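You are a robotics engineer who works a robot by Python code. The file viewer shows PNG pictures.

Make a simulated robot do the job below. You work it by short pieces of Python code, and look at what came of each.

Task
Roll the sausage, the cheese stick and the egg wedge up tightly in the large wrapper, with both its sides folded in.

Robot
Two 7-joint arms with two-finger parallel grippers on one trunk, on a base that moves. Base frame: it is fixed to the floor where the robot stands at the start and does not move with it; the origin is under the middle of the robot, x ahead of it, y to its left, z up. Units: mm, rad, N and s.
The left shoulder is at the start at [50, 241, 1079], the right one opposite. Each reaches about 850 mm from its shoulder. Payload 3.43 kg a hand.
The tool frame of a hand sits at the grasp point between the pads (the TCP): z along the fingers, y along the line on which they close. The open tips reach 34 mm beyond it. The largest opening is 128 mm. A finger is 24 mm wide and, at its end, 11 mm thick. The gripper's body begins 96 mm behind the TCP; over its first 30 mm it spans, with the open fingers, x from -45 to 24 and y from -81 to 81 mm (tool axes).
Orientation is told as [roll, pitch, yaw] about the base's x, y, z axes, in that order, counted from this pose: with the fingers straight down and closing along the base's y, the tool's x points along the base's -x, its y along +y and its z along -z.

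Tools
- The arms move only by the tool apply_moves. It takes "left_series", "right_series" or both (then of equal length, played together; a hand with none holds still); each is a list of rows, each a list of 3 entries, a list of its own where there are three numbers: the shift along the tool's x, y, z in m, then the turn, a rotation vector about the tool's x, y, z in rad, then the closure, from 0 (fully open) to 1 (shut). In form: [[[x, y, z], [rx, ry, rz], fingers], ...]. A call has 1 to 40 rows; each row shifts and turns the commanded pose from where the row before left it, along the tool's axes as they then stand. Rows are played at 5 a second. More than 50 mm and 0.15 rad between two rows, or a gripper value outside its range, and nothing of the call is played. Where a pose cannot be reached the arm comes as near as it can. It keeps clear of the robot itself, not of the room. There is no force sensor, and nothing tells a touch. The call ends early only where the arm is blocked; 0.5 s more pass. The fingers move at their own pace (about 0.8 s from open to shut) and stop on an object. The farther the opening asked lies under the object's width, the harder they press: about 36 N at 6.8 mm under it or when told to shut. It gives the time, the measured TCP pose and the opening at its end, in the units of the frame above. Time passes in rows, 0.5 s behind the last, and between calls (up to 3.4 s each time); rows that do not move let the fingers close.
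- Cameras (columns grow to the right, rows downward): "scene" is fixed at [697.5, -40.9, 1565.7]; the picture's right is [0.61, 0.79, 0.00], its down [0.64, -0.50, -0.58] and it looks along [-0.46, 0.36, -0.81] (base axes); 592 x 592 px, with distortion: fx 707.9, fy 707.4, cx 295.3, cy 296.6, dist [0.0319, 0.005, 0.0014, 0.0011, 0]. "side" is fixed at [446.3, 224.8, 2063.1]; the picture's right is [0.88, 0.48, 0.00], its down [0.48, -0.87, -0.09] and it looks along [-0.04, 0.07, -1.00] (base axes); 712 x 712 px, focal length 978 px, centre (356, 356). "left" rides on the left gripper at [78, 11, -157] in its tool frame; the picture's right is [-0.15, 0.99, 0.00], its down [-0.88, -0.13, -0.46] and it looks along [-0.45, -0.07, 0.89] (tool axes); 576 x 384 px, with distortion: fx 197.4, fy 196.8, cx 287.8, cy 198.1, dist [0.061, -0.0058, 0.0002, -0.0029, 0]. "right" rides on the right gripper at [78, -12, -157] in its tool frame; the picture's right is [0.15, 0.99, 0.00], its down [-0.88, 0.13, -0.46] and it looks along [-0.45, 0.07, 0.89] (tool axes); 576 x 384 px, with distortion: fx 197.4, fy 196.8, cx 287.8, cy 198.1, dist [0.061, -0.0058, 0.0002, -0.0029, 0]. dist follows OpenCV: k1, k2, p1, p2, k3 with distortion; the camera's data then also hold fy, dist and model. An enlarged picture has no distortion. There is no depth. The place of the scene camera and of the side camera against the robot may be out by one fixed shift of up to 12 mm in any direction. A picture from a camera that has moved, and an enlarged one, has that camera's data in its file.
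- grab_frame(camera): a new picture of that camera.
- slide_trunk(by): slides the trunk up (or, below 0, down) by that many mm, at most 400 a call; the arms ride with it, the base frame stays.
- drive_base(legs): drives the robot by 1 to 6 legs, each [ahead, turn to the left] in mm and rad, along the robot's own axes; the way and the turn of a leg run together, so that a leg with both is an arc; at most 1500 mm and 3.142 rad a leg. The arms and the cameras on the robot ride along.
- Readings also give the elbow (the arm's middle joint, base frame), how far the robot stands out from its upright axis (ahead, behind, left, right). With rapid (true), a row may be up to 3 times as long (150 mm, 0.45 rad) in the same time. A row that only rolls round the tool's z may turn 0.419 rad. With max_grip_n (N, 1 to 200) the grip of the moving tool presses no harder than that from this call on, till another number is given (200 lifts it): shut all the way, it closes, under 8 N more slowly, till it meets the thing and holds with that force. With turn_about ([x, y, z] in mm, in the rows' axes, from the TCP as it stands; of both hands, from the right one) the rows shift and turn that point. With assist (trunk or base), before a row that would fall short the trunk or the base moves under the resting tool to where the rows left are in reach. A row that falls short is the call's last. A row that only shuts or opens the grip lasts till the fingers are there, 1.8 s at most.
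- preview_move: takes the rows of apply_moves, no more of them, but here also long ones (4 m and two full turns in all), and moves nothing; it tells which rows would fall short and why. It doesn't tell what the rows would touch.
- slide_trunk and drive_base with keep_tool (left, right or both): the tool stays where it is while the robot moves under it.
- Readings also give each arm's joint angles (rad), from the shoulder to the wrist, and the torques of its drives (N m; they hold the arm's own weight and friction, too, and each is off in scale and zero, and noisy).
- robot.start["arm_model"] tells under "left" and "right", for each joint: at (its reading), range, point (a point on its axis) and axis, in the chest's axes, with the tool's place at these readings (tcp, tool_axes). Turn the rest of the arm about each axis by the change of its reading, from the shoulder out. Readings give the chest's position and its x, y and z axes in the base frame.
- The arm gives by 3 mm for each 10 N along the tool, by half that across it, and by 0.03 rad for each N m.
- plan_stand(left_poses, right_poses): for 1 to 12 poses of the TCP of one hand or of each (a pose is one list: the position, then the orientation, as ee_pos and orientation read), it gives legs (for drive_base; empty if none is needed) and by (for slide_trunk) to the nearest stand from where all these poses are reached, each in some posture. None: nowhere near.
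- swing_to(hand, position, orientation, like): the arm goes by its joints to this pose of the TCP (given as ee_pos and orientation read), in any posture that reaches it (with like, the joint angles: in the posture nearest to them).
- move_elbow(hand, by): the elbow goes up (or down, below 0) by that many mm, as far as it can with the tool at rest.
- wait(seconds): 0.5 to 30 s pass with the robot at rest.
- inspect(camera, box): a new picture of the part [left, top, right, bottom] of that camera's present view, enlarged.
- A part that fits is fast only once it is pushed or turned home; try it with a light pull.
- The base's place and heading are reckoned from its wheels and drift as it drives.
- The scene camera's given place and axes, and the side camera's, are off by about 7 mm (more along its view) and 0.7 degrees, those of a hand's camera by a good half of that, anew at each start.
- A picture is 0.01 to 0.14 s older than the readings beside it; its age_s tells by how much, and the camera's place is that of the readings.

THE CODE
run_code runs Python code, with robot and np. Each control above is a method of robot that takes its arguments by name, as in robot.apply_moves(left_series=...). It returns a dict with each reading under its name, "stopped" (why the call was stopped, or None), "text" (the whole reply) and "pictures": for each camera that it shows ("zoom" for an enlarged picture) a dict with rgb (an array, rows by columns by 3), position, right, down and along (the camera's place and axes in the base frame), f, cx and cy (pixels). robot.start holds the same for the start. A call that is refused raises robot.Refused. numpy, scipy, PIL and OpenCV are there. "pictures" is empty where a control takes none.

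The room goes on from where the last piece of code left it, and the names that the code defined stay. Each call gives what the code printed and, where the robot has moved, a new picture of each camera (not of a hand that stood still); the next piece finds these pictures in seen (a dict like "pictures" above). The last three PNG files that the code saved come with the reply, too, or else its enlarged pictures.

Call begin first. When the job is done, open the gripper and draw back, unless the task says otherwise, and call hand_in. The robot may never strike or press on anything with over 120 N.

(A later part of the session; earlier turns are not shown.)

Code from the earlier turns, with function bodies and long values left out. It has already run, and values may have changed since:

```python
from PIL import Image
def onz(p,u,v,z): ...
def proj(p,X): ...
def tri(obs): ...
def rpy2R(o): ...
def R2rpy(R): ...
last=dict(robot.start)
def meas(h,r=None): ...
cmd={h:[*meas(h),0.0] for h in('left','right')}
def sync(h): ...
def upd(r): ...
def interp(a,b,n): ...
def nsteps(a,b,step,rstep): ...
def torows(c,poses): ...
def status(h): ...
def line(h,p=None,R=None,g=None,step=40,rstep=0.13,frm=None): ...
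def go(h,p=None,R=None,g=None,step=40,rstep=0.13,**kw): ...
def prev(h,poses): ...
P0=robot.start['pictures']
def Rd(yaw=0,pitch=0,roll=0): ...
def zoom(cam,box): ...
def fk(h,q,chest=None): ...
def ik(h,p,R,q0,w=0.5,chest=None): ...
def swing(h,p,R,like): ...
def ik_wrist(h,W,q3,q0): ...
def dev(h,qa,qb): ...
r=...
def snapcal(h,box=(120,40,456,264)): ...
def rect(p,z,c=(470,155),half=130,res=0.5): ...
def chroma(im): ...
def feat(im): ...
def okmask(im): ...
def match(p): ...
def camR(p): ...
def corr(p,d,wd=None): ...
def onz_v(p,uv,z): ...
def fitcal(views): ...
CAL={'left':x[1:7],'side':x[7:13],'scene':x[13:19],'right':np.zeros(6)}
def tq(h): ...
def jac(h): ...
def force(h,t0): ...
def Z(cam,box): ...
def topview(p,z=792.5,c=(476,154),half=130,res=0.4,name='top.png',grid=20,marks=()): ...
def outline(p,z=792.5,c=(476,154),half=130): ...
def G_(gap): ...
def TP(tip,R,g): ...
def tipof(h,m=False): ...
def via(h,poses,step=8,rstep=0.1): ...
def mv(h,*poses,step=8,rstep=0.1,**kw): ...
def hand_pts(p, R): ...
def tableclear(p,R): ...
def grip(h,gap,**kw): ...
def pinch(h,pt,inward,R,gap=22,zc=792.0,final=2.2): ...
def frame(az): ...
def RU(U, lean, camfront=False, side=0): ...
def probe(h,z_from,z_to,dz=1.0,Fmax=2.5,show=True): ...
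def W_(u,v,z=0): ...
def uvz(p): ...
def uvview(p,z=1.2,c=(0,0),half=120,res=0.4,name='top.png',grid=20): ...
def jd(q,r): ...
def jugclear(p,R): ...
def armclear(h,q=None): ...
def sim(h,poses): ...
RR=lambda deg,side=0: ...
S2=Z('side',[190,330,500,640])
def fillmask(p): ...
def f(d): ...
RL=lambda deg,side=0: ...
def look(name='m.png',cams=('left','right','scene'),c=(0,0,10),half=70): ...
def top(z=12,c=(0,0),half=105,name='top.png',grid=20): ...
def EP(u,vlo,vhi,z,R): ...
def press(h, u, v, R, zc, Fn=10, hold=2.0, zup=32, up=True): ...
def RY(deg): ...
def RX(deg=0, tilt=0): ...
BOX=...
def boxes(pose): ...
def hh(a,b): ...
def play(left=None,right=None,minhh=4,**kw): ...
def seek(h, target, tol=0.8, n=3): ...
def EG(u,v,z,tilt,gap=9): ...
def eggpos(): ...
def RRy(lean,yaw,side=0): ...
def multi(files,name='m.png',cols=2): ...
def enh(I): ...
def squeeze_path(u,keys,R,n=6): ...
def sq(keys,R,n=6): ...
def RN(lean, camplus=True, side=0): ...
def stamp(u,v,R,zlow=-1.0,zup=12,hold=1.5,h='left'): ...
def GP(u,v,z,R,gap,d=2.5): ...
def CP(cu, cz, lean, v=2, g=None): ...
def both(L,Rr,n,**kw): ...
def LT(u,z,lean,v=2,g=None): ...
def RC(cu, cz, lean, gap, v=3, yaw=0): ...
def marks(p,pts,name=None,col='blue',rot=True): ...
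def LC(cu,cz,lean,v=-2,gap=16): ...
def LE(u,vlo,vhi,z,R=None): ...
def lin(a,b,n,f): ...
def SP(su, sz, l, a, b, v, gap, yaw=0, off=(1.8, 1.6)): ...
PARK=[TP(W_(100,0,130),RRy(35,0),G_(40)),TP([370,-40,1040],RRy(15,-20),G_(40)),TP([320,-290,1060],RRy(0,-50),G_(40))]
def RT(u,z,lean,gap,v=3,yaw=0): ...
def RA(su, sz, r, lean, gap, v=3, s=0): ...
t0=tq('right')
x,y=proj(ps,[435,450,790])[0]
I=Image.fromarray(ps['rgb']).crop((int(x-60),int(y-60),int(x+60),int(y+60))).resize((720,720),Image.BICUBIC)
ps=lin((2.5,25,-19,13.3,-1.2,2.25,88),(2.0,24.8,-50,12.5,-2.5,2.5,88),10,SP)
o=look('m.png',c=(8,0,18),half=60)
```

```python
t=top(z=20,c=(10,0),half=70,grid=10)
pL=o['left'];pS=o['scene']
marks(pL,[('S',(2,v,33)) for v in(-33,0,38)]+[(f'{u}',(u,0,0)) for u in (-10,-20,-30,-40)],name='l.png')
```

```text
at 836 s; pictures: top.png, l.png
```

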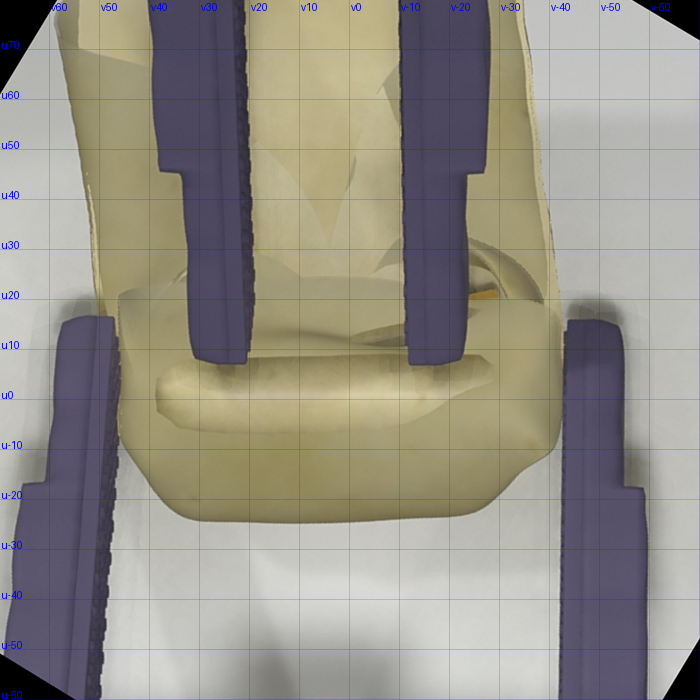

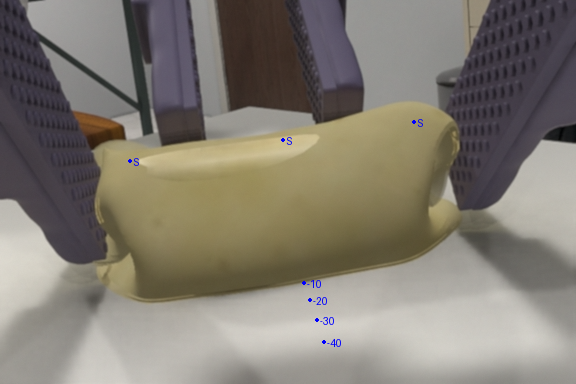

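```python
grip('left',71.5,max_grip_n=8)
print(uvz(tipof('left',True)).round(1))
mv('right',RA(2.5,27,32,55,30,v=3),step=5,quiet=True)
for lean in (45,50,54):
    P=RC(86,1.5,lean,12,v=7)
    print(lean,sim('right',via('right',[RC(80,30,lean,12,v=7),P])),tableclear(P[0],P[1]),[round(hh(SP(16,28,l,12.5,-2.5,2.5,77),P)) for l in (-10,0,5,10,15)])
mv('right',RC(80,28,52,12,v=7),step=10,quiet=True)
o=look('m.png',c=(8,0,18),half=60)
t=top(z=15,c=(25,0),half=80,grid=10)
```

```text
left gap 76.0
[ 8.8  0.4 15.8]
45 (45, array([ 1.74,  0.37, -2.03,  2.03, -2.37,  0.59, -2.03]), 0.0, array([ 344., -337., 1116.])) 59.181240867131805 [15, 0, 0, 0, 0]
50 (44, array([ 1.64,  0.44, -1.99,  2.07, -2.57,  0.6 , -1.97]), 0.0, array([ 339., -357., 1086.])) 42.57768526086022 [30, 6, 0, 0, 0]
54 (43, array([ 1.54,  0.49, -1.95,  2.09, -2.71,  0.6 , -1.94]), 0.0, array([ 333., -372., 1061.])) 28.89914933849343 [41, 18, 5, 0, 0]
at 841 s; pictures: scene, right, left, side, m.png, top.png
```

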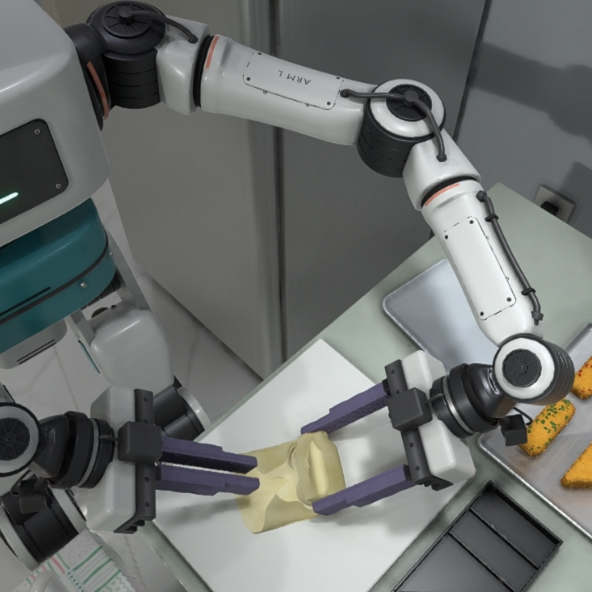

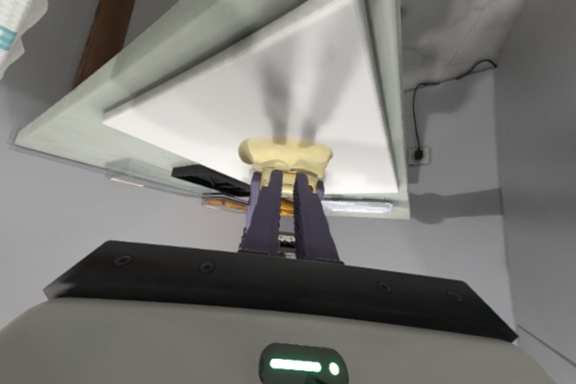

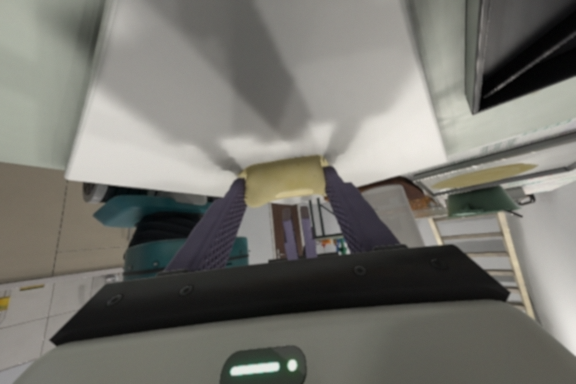

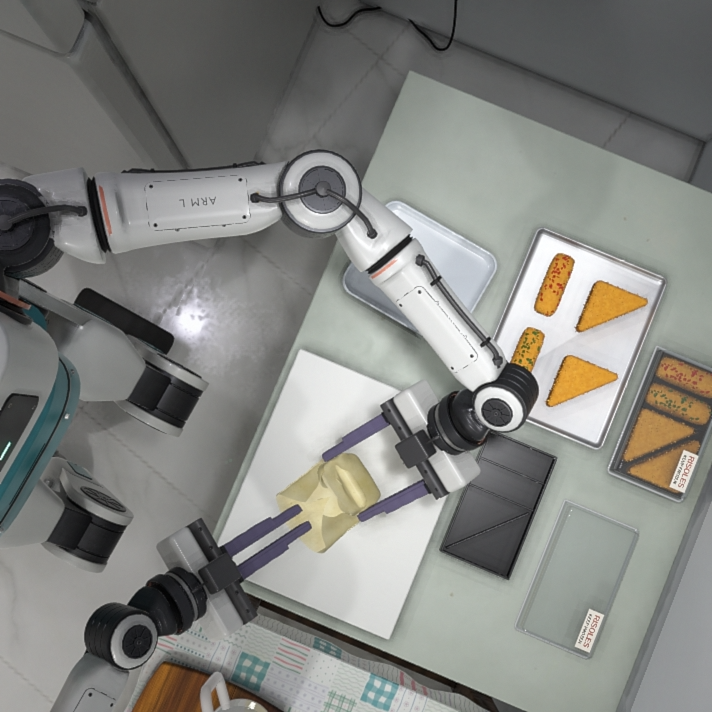

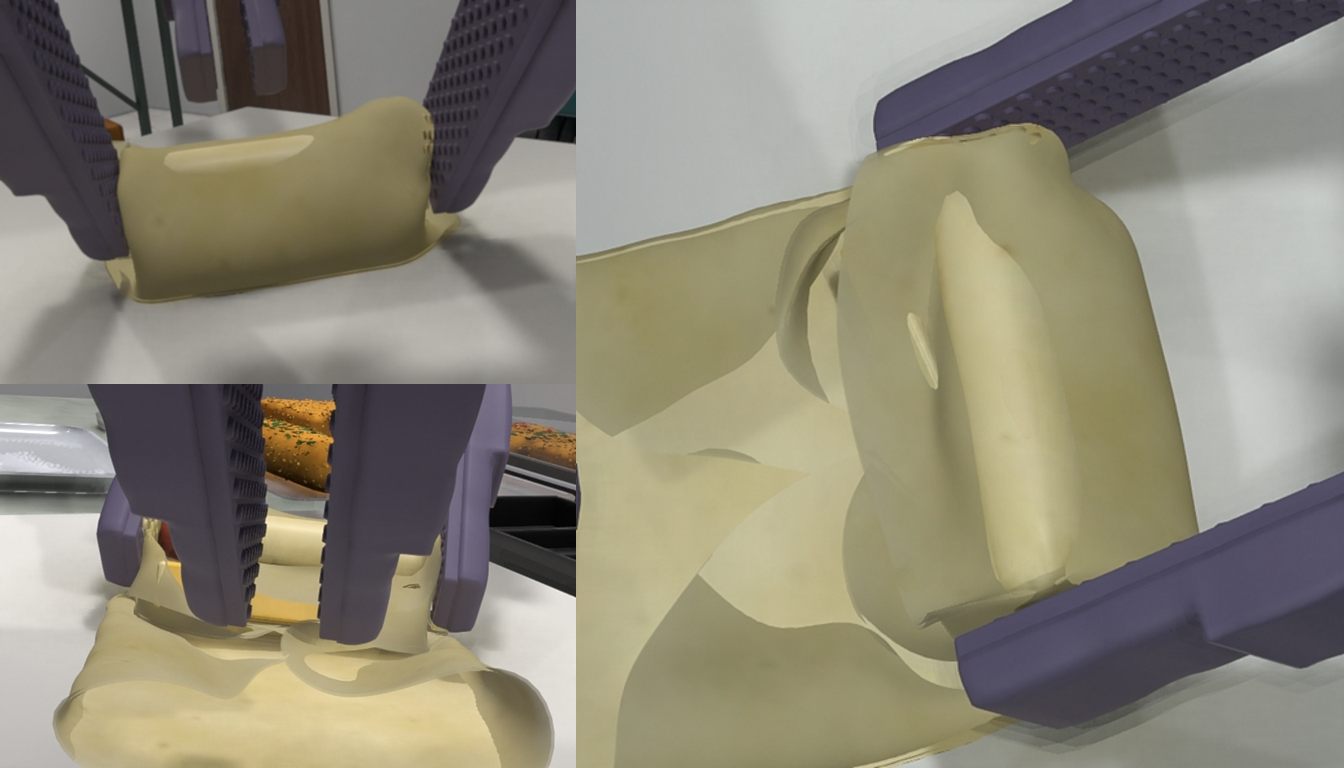

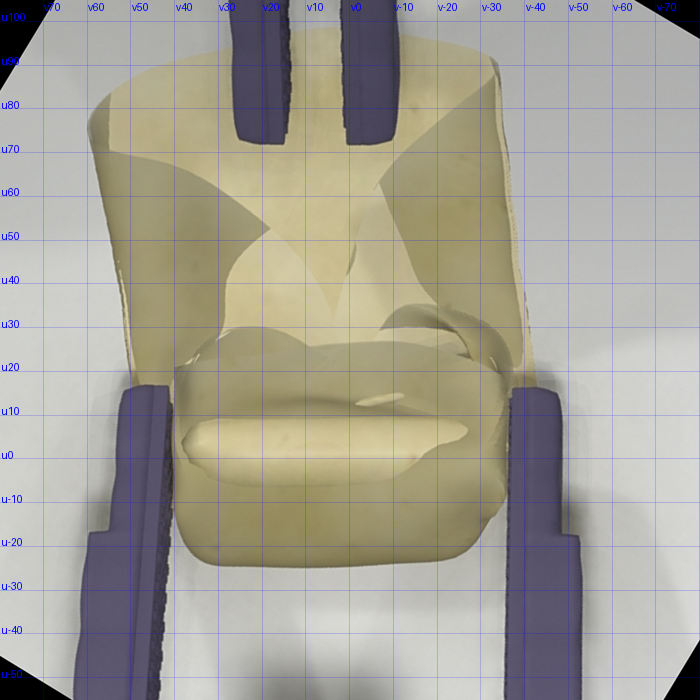

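```python
mv('right',RC(87,12,53,38,v=9),step=6,quiet=True)
t0=tq('right')
mv('right',RC(87,1.6,53,38,v=9),step=2,quiet=True)
print('right',uvz(tipof('right',True)).round(1),uvz(tipof('right')).round(1),force('right',t0).round(1))
A_,B_=12.0,-2.0
def S2(su,sz,l,v=2.7,gap=71.5,yaw=0): return SP(su,sz,l,A_,B_,v,gap,yaw)
# present commanded bundle point
r=np.radians(-50);ax=np.array([-np.sin(r),-np.cos(r)]);la=np.array([np.cos(r),-np.sin(r)])
tc=uvz(tipof('left'));print(np.array([tc[0],tc[2]])-A_*ax-B_*la-np.array([1.8,1.6]))
play(left=lin((2.06,24.1,-50),(10,27.5,-25),8,S2),quiet=True)
print('left',uvz(tipof('left',True)).round(1),uvz(tipof('left')).round(1),last['left_finger_gap'])
o=look('m.png',c=(14,0,18),half=60)
t=top(z=15,c=(25,0),half=80,grid=10)
```

```text
Traceback (most recent call last):
  File "code168", line 1, in <module>
    mv('right',RC(87,12,53,38,v=9),step=6,quiet=True)
    ~~^^^^^^^^^^^^^^^^^^^^^^^^^^^^^^^^^^^^^^^^^^^^^^^
  File "code29", line 13, in mv
    def mv(h,*poses,step=8,rstep=0.1,**kw): return play(**{h:via(h,poses,step,rstep)},**kw)
                                                   ~~~~^^^^^^^^^^^^^^^^^^^^^^^^^^^^^^^^^^^^
  File "code79", line 23, in play
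    return _play3(left=left,right=right,**kw)
  File "code30", line 20, in play
    if j<12 or t<5: raise RuntimeError(f'{h} clearance jug {j:.0f} table {t:.0f}')
                    ^^^^^^^^^^^^^^^^^^^^^^^^^^^^^^^^^^^^^^^^^^^^^^^^^^^^^^^^^^^^^^
RuntimeError: right clearance jug 9 table 43
at 841 s; pictures: none, as the robot has not moved
```

```python
A_,B_=12.0,-2.0
def S2(su,sz,l,v=2.7,gap=71.5,yaw=0): return SP(su,sz,l,A_,B_,v,gap,yaw)
for cu,lean,v,yaw in [(87,53,4,0),(84,52,5,0),(86,48,7,0),(86,52,7,-5),(86,52,7,-10),(86,54,7,-10),(86,54,7,-15)]:
    P=RC(cu,1.6,lean,38,v=v,yaw=yaw)
    print(cu,lean,v,yaw,round(jugclear(P[0],P[1])),round(tableclear(P[0],P[1])),sim('right',via('right',[P]))[:2],[round(hh(S2(16,28,l,gap=77),P)) for l in (-10,-5,0,5)])
```

```text
87 53 4 0 13 32 (48, array([ 1.56,  0.48, -1.95,  2.09, -2.68,  0.61, -1.95])) [39, 28, 16, 3]
84 52 5 0 15 36 (45, array([ 1.58,  0.46, -1.96,  2.08, -2.64,  0.61, -1.96])) [33, 22, 10, 0]
86 48 7 0 18 49 (44, array([ 1.68,  0.42, -2.  ,  2.05, -2.49,  0.6 , -2.  ])) [23, 12, 0, 0]
86 52 7 -5 22 36 (52, array([ 1.55,  0.45, -1.93,  2.11, -2.69,  0.74, -1.87])) [32, 21, 9, 0]
86 52 7 -10 35 36 (56, array([ 1.52,  0.41, -1.9 ,  2.13, -2.74,  0.87, -1.79])) [30, 19, 7, 0]
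86 54 7 -10 36 29 (56, array([ 1.48,  0.43, -1.89,  2.14, -2.81,  0.88, -1.77])) [36, 25, 13, 2]
86 54 7 -15 48 29 (59, array([ 1.45,  0.38, -1.88,  2.16, -2.83,  1.01, -1.69])) [33, 23, 11, 0]
at 841 s; pictures: none, as the robot has not moved
```

```python
mv('right',RC(86,12,53,38,v=8,yaw=-7),step=6,quiet=True)
t0=tq('right')
mv('right',RC(86,1.6,53,38,v=8,yaw=-7),step=2,quiet=True)
print('right',uvz(tipof('right',True)).round(1),uvz(tipof('right')).round(1),force('right',t0).round(1))
r=np.radians(-50);ax=np.array([-np.sin(r),-np.cos(r)]);la=np.array([np.cos(r),-np.sin(r)])
tc=uvz(tipof('left'));s0=np.array([tc[0],tc[2]])-A_*ax-B_*la-np.array([1.8,1.6]);print(s0)
play(left=lin((s0[0],s0[1],-50),(10,27.5,-25),8,S2),quiet=True)
print('left',uvz(tipof('left',True)).round(1),uvz(tipof('left')).round(1),last['left_finger_gap'])
o=look('m.png',c=(14,0,18),half=60)
t=top(z=15,c=(25,0),half=80,grid=10)
```

```text
right [81.5  9.5 12.4] [78.8  8.  11.2] [-1.7 -2.1 -0.1]
[ 2.06162842 24.09558397]
left [12.4  1.1 18.6] [15.1  2.7 17.4] 76.0
at 845 s; pictures: scene, right, left, side, m.png, top.png
```

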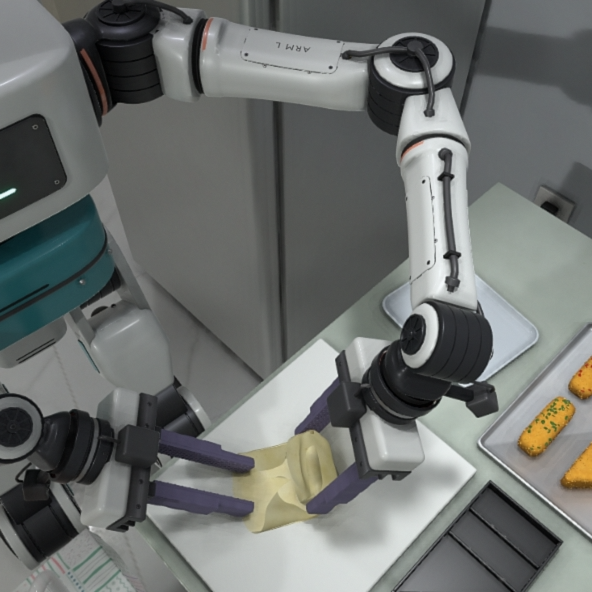

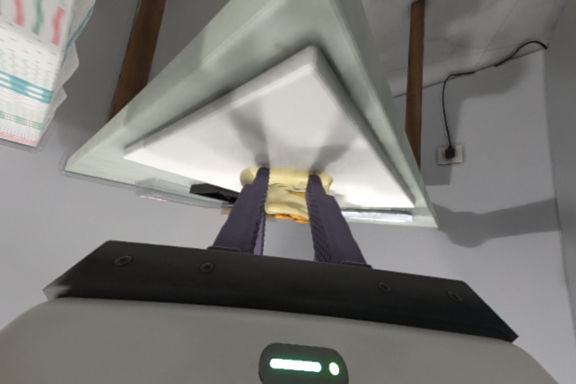

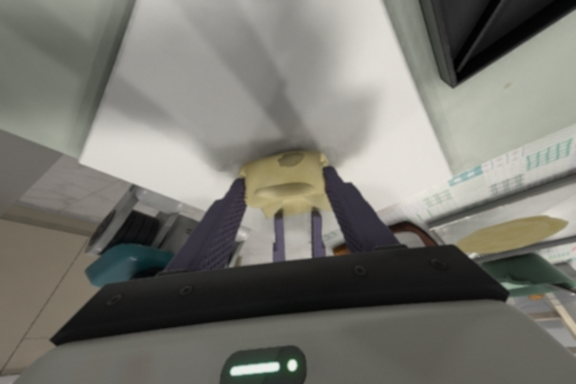

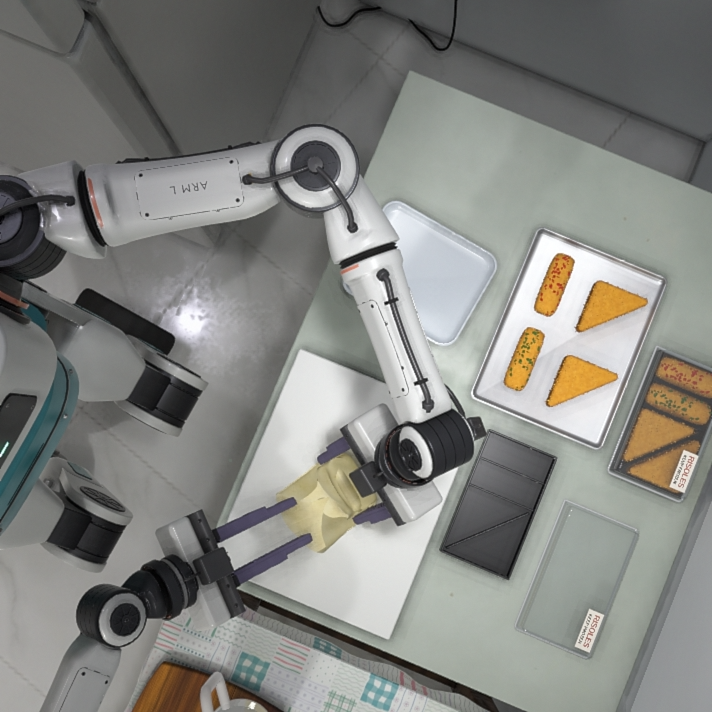

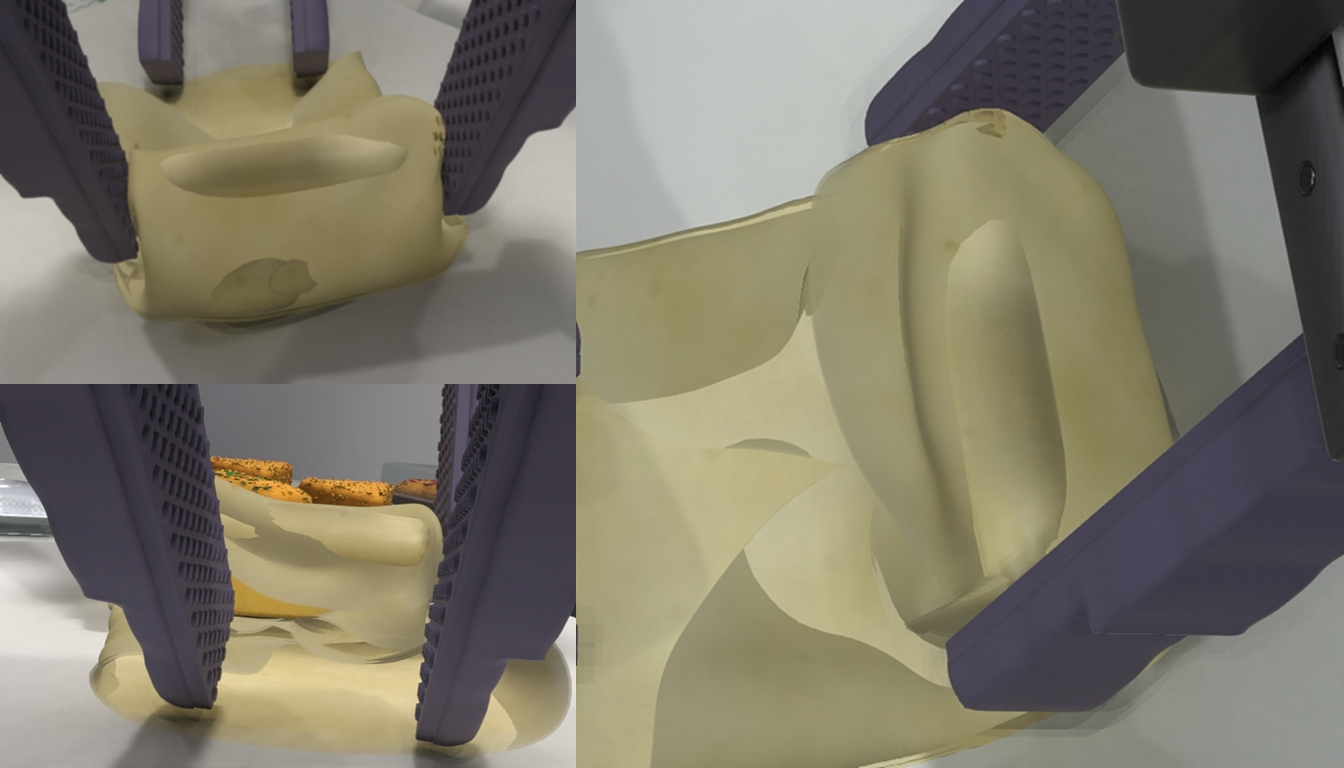

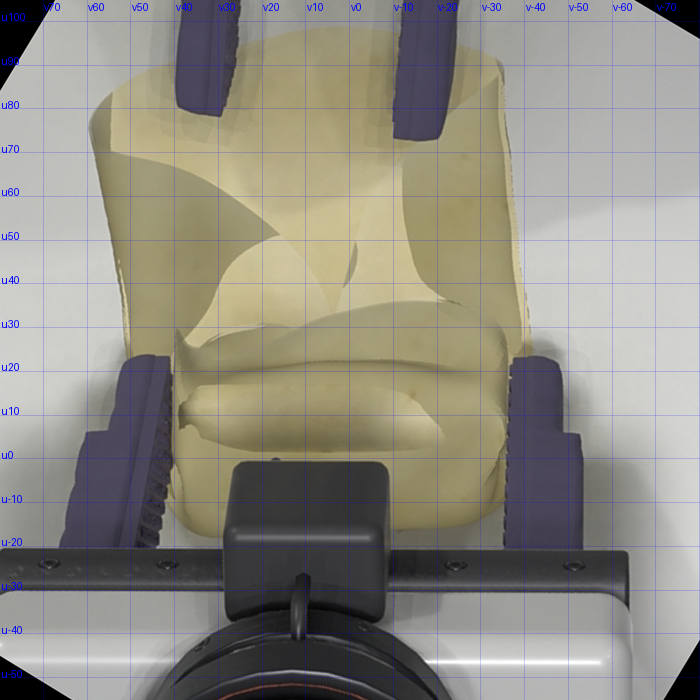

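```python
mv('right',RC(86,0.0,53,38,v=8,yaw=-7),step=1,quiet=True)
print('right',uvz(tipof('right',True)).round(1),uvz(tipof('right')).round(1),force('right',t0).round(1))
play(left=lin((10,27.5,-25),(18,30,0),8,S2),quiet=True)
print('left',uvz(tipof('left',True)).round(1),uvz(tipof('left')).round(1),last['left_finger_gap'])
o=look('m.png',c=(20,0,18),half=60)
```

```text
right [81.   7.7 12.5] [78.8  8.   9.6] [-1.3 -0.1 -4.2]
left [14.7  2.8 19.7] [17.8  2.7 19.6] 75.9
at 848 s; pictures: scene, left, side, m.png
```

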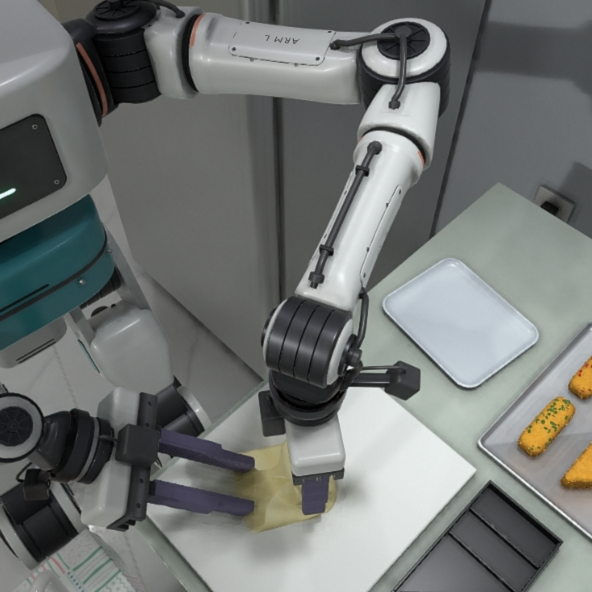

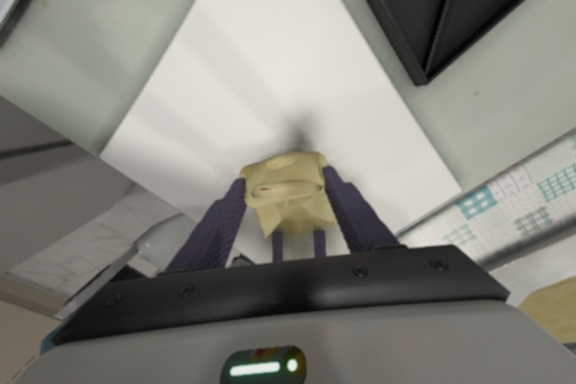

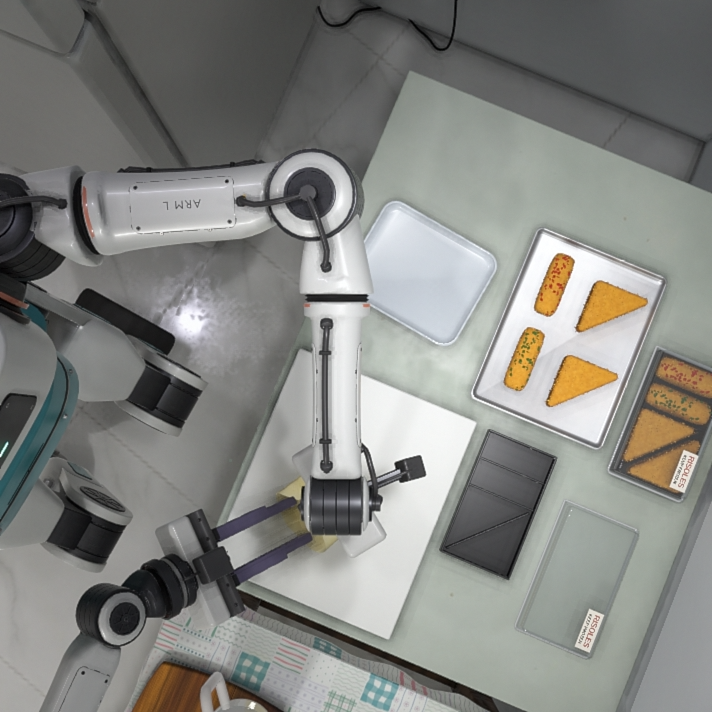

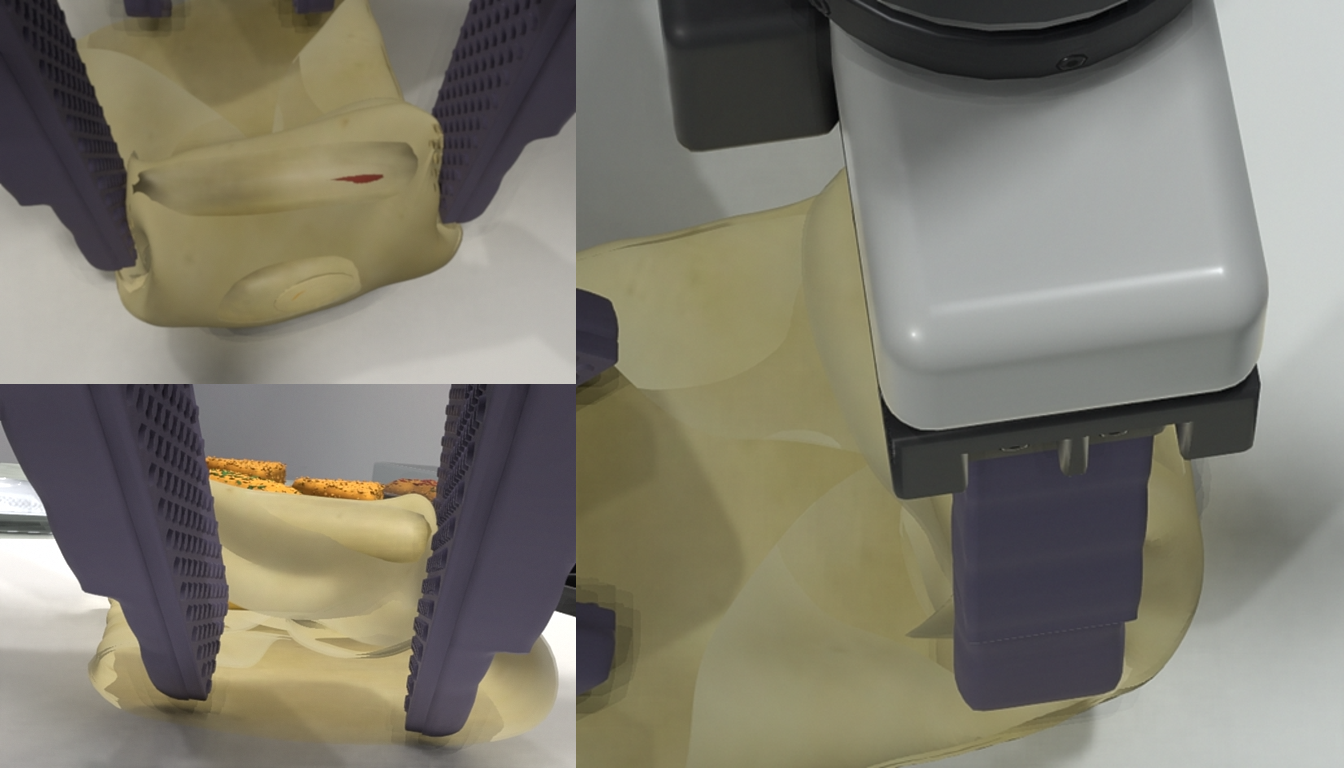

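```python
o=look('m.png',cams=('right',),c=(30,3,15),half=32)
p=o['right']
marks(p,[(f'{u},{z}',(u,v,z)) for u,v,z in [(25,3,5),(35,3,5),(45,3,5),(25,3,15),(25,3,25),(15,3,40),(35,-15,5),(35,-15,15)]],name='r.png')
multi(['m.png','r.png'],'m2.png')
I=Image.open('m2.png');I.resize((int(I.size[0]*1.3),int(I.size[1]*1.3)),Image.BICUBIC).save('m2.png')
```

```text
at 848 s; pictures: m2.png
```

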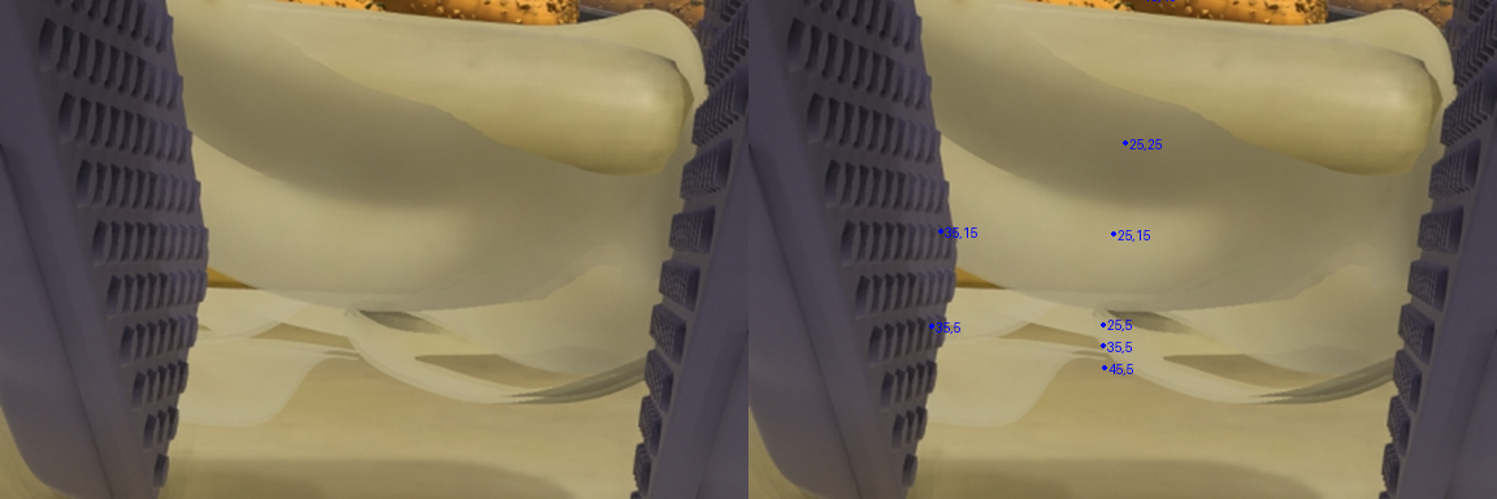

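```python
mv('right',RC(88,14,53,38,v=8,yaw=-7),step=4,quiet=True)
print('left',uvz(tipof('left',True)).round(1),uvz(tipof('left')).round(1),last['left_finger_gap'])
mv('right',RC(90,32,53,70,v=4,yaw=-9),step=8,quiet=True)
o=look('m.png',c=(20,0,18),half=60)
```

```text
left [14.4  3.1 19.7] [17.8  2.7 19.6] 75.9
at 850 s; pictures: scene, right, side, m.png
```

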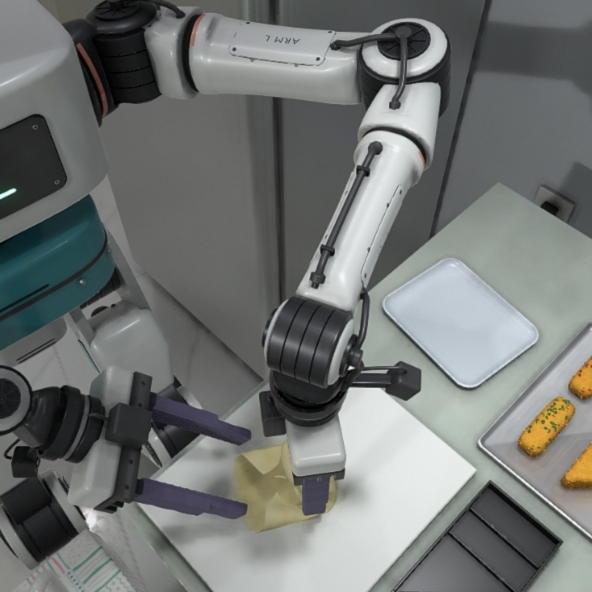

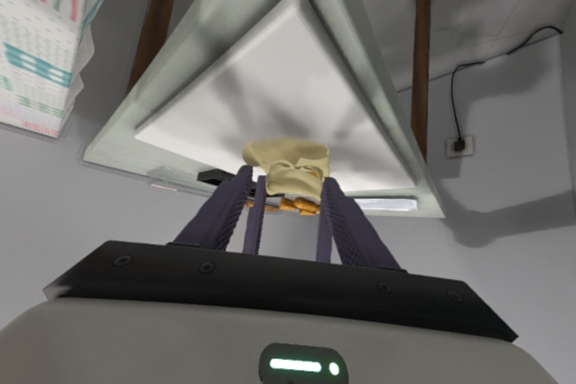

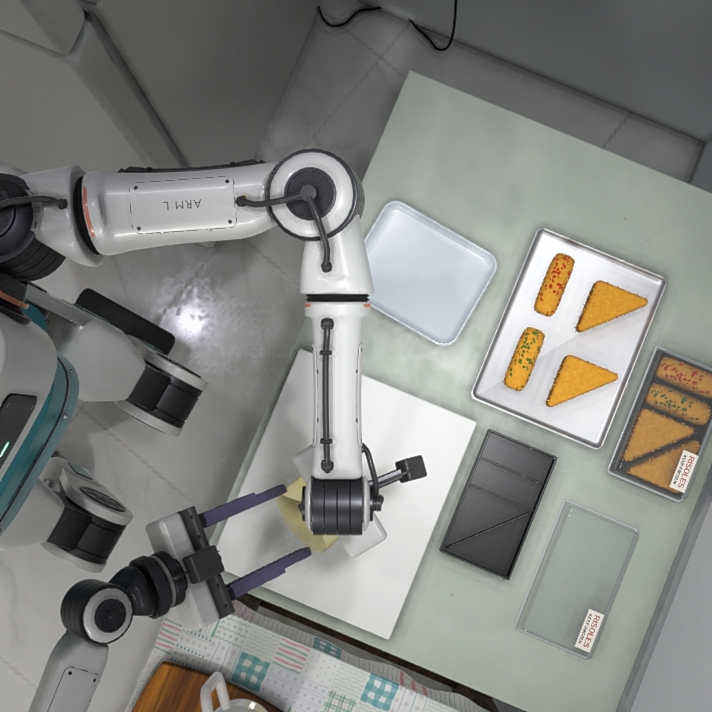

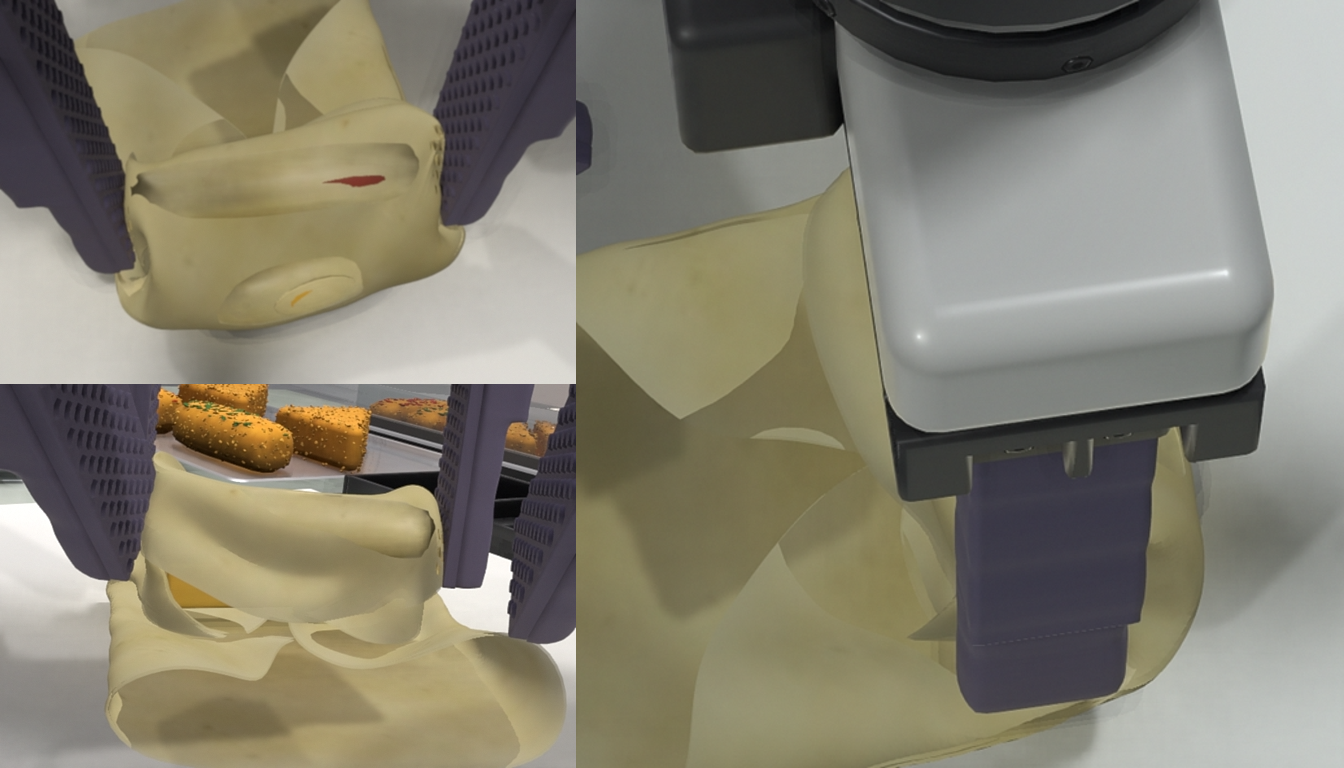

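```python
for cu,cz,lean,yaw in [(120,32,55,-15),(135,30,55,-20),(150,30,55,-25)]:
    P=RC(cu,cz,lean,70,v=-5,yaw=yaw)
    print(cu,round(jugclear(P[0],P[1])),round(tableclear(P[0],P[1])),sim('right',via('right',[P]))[:3],[round(hh(S2(29,33,l,gap=77),P)) for l in (10,15,18,20,25)])
```

```text
120 52 56 (85, array([ 1.48,  0.47, -1.86,  2.32, -2.84,  1.09, -1.69]), 0.0) [9, 4, 2, 2, 0]
135 55 54 (86, array([ 1.57,  0.4 , -1.95,  2.37, -2.84,  1.2 , -1.51]), 4.4) [22, 15, 13, 12, 10]
150 60 54 (86, array([ 1.94,  0.14, -2.25,  2.41, -2.84,  1.23, -0.97]), 1.5) [35, 26, 24, 24, 21]
at 850 s; pictures: none, as the robot has not moved
```

```python
mv('right',RC(135,36,53,70,v=-5,yaw=-18),step=10,quiet=True)
play(left=lin((18,30,0),(28,32.5,18),7,S2),quiet=True)
print('left',uvz(tipof('left',True)).round(1),uvz(tipof('left')).round(1),last['left_finger_gap'])
o=look('m.png',c=(25,0,18),half=55)
```

```text
left [22.7  1.2 23.8] [24.2  2.7 23.3] 75.8
at 854 s; pictures: scene, right, left, side, m.png
```

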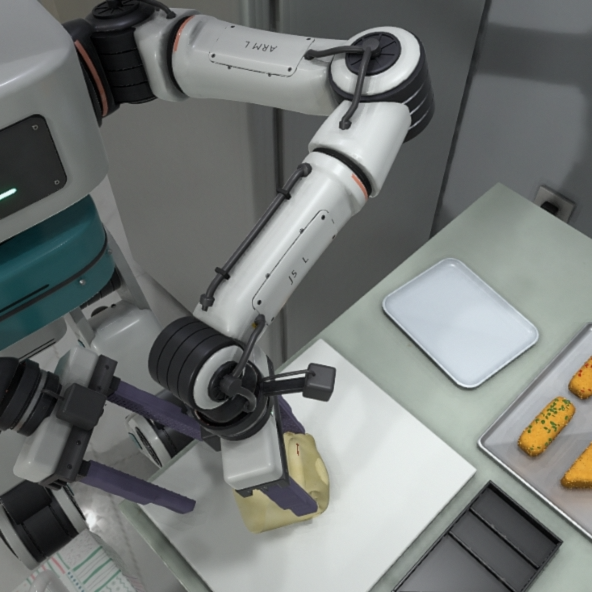

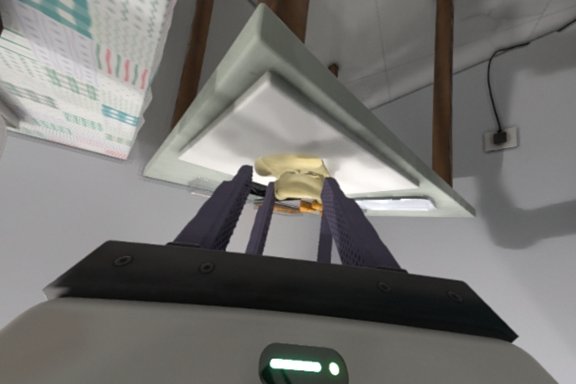

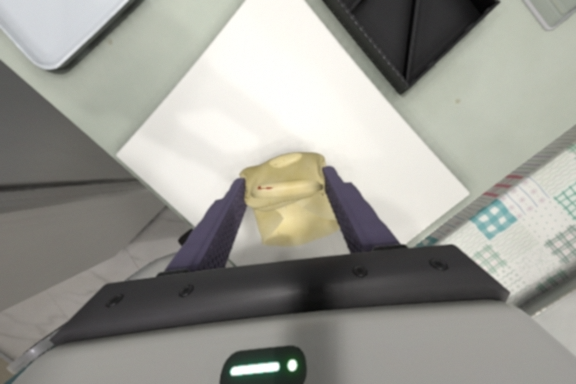

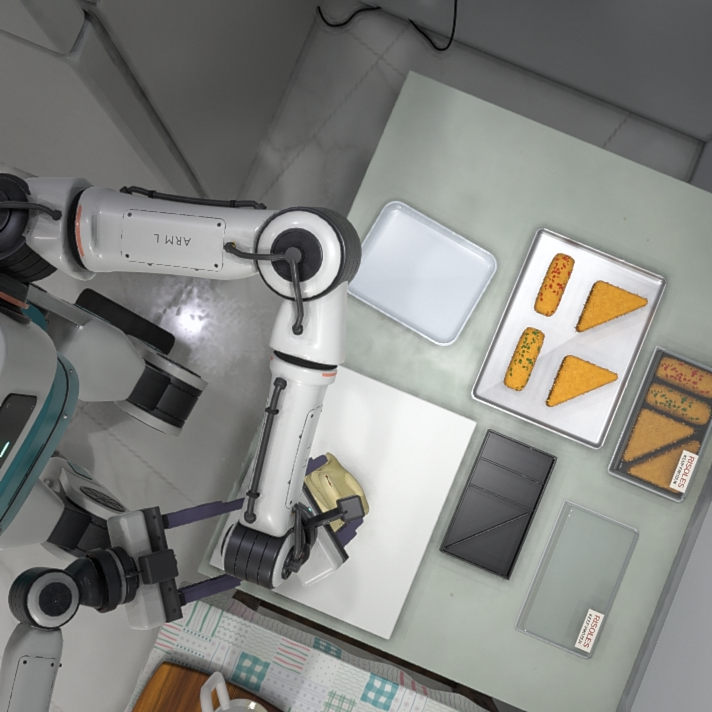

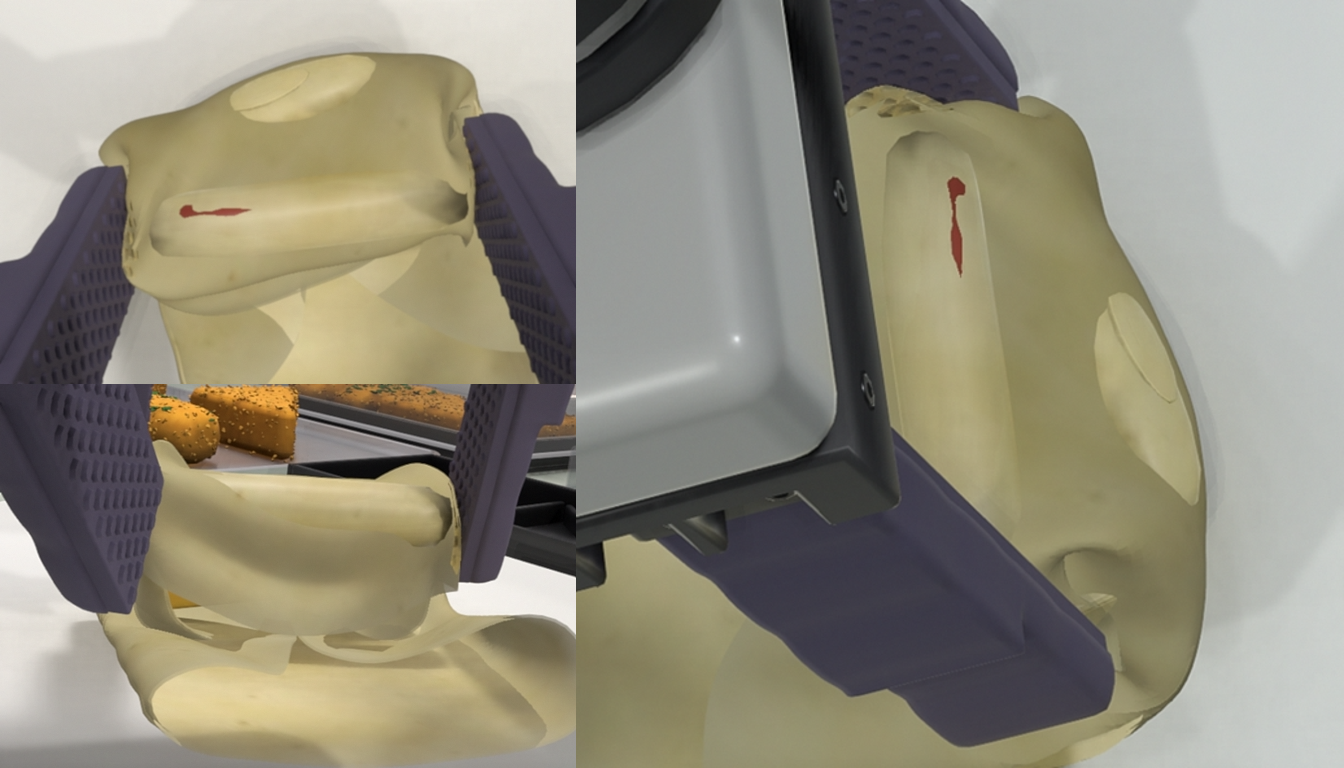

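```python
t=top(z=15,c=(20,0),half=70,grid=10)
pS=o['scene'];pL=o['left']
def ray(p,x,y):
    d=np.array(p['along'])+np.array(p['right'])*(x-p['cx'])/p['f']+np.array(p['down'])*(y-p['cy'])/p['f'];return np.array(p['position']),d/np.linalg.norm(d)
def tri2(*rs):
    A=np.zeros((3,3));b=np.zeros(3)
    for o_,d in rs:
        M=np.eye(3)-np.outer(d,d);A+=M;b+=M@o_
    X=np.linalg.solve(A,b);return uvz(X).round(1),[round(float(np.linalg.norm(np.cross(X-o_,d))),1) for o_,d in rs]
k=pS['rgb'].shape[0]/768
sc=lambda x,y:ray(pS,(x-576)*k,y*k)
print('egg patch A end',tri2(ray(pL,232,103),sc(1112,294)))
print('egg patch B end',tri2(ray(pL,375,60),sc(1195,503)))
print('yolk B end',tri2(ray(pL,310,68),sc(1172,400)))
print('red A',tri2(ray(pL,186,211),sc(956,186)))
print('red B',tri2(ray(pL,250,210),sc(961,276)))
```

```text
egg patch A end (array([  1.8, -10.6,  18.7]), [0.2, 0.2])
egg patch B end (array([-3.5, 23.7, 24.3]), [0.8, 0.8])
yolk B end (array([-3.3,  8.9, 25.4]), [0.3, 0.3])
red A (array([ 23.4, -20.8,  41.4]), [0.7, 0.7])
red B (array([24.8, -7. , 42.3]), [0.8, 0.8])
at 854 s; pictures: top.png
```

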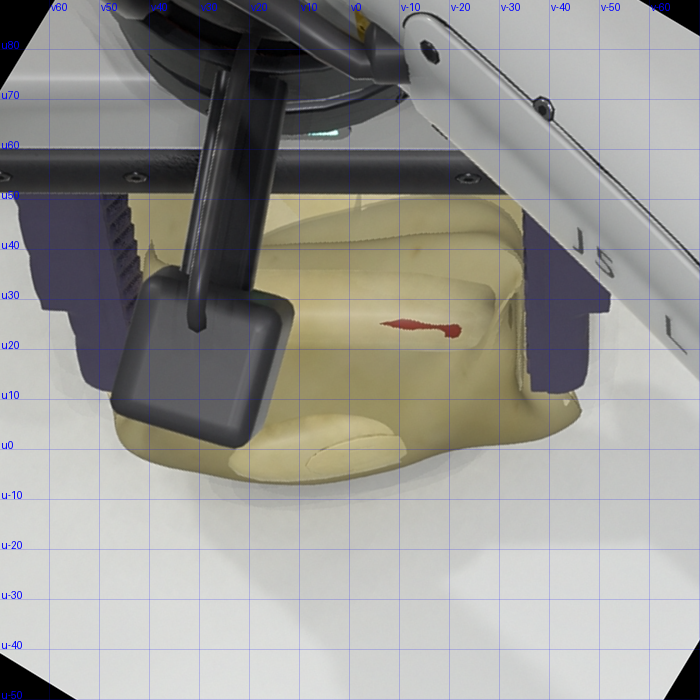

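```python
ps=via('right',[RC(135,110,35,50,v=-5,yaw=-15),PARK[1],PARK[2]],step=25)
print(sim('right',ps),min(round(hh(tuple(cmd['left']),p)) for p in ps),min(round(jugclear(p[0],p[1])) for p in ps))
```

```text
(115, array([ 2.41,  1.09, -1.68,  1.97, -0.94,  1.99, -2.32]), 0.0, array([ 160., -507., 1198.])) 0 52
at 854 s; pictures: none, as the robot has not moved
```

```python
print(cmd['right'][0].round(),uvz(cmd['right'][0]).round())
def chk(h,keys,step=25):
    ps=via(h,keys,step=step);o_='left' if h=='right' else 'right'
    return ps,(sim(h,ps)[0],min(round(hh(tuple(cmd[o_]),p)) for p in ps),min(round(jugclear(p[0],p[1])) for p in ps),min(round(tableclear(p[0],p[1])) for p in ps))
for keys in ([RC(175,60,45,50,v=0,yaw=-25),RC(215,140,25,40,v=-10,yaw=-25),PARK[2]],
             [RC(165,50,50,50,v=-5,yaw=-22),RC(205,120,30,40,v=-20,yaw=-25),RC(240,220,10,40,v=-10,yaw=-35),PARK[2]],
             [RC(165,60,48,50,v=0,yaw=-18),RC(200,150,30,40,v=0,yaw=-20),RC(260,240,10,40,v=0,yaw=-35),PARK[2]]):
    ps,c=chk('right',keys);print(len(ps),c)
    if len(ps)<=40: print(prev('right',ps)[:300])
```

```text
[388.  46. 857.] [154. -13.  66.]
19 (120, 0, 50, 92)
every row is in reach
22 (117, 0, 51, 79)
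every row is in reach
21 (120, 0, 47, 87)
every row is in reach
at 854 s; pictures: scene, side
```

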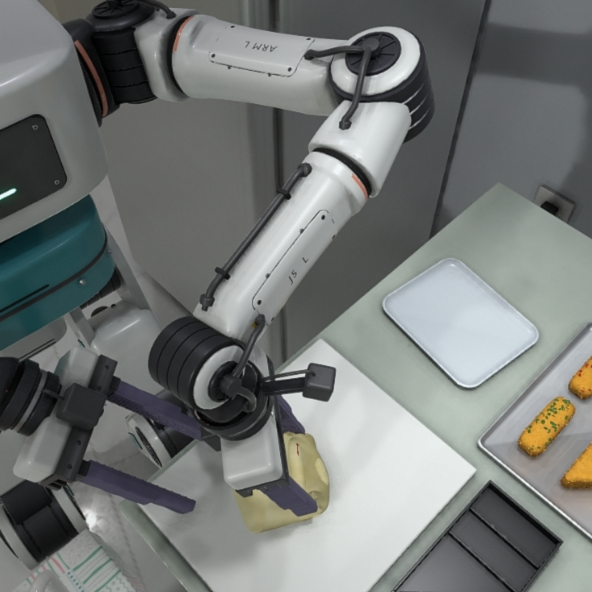

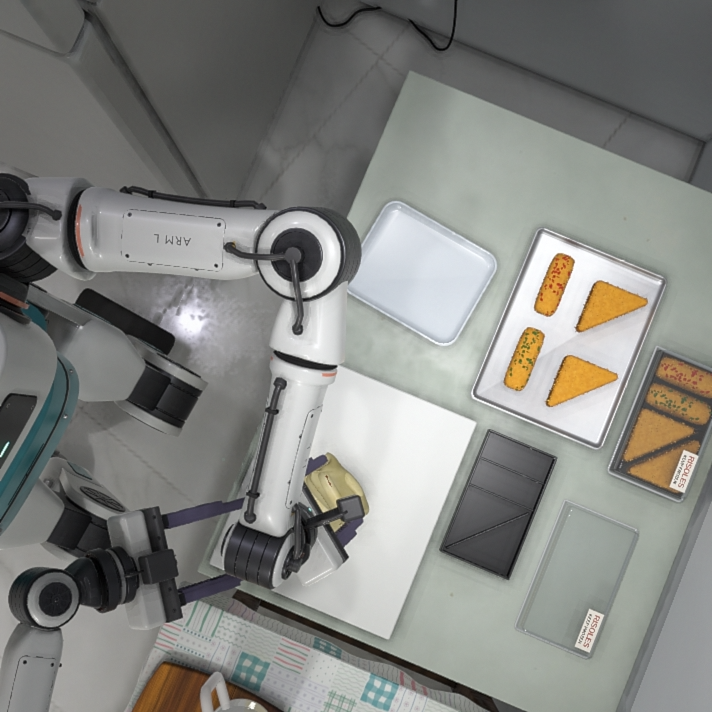

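```python
print(BOX)
print('now',hh(tuple(cmd['left']),tuple(cmd['right'])))
for keys in ([RC(200,40,50,50,v=-10,yaw=-22),RC(270,80,35,40,v=-30,yaw=-30),RC(340,200,10,40,v=-10,yaw=-35),PARK[2]],
             [RC(190,36,53,60,v=-10,yaw=-22),RC(260,60,40,40,v=-20,yaw=-30),RC(330,160,20,40,v=-10,yaw=-35),PARK[2]],
             [RC(190,36,50,60,v=0,yaw=-25),RC(260,70,35,40,v=0,yaw=-35),RC(330,190,15,40,v=10,yaw=-40),PARK[2]]):
    ps,c=chk('right',keys);print(len(ps),c,[round(hh(tuple(cmd['left']),p)) for p in ps[:14]])
    print(prev('right',ps)[:300])
print(uvz(PARK[2][0]))
```

```text
[((-12, -1, -96), (12, 1, 34), 'f'), ((-45, -81, -165), (24, 81, -96), 'b'), ((-98, -26, -160), (-45, 26, -102), 'k'), ((55, -32, -190), (105, 32, -138), 'c'), ((-50, -50, -300), (50, 50, -165), 'w')]
now 14.431971172750849
21 (120, 30, 50, 72) [30, 46, 59, 63, 68, 75, 87, 84, 79, 75, 75, 78, 83, 102]
right hand would fall short: row 3, 4, 5, 6, 7, 8, 9 (row 3: joint 4 at its end (1 is at the shoulder); short by 21.0 mm and 0.035 rad; another posture of the arm reaches the last pose; with assist the robot looks for a place from which the rows are in reach)
20 (118, 29, 51, 67) [29, 43, 57, 64, 73, 85, 87, 92, 90, 89, 92, 105, 120, 136]
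right hand would fall short: row 3, 4, 5, 6, 7, 8, 9, 10, 11, 12, 13, 14, 15, 16, 17 (row 3: joint 4, 5 at its end (1 is at the shoulder); short by 14.0 mm and 0.017 rad; another posture of the arm reaches the last pose; with assist the robot looks for a place from which the rows are in reach)
21 (117, 26, 49, 70) [26, 37, 47, 54, 57, 64, 74, 77, 76, 74, 73, 77, 84, 101]
right hand would fall short: row 3, 4, 5, 6, 7, 8, 9, 10, 11, 12, 13, 14, 15, 16, 17 (row 3: joint 4 at its end (1 is at the shoulder); short by 5.0 mm and 0.0 rad; another posture of the arm reaches the last pose; with assist the robot looks for a place from which the rows are in reach)
[479.05229371  95.72118943 302.7       ]
at 854 s; pictures: scene, side
```

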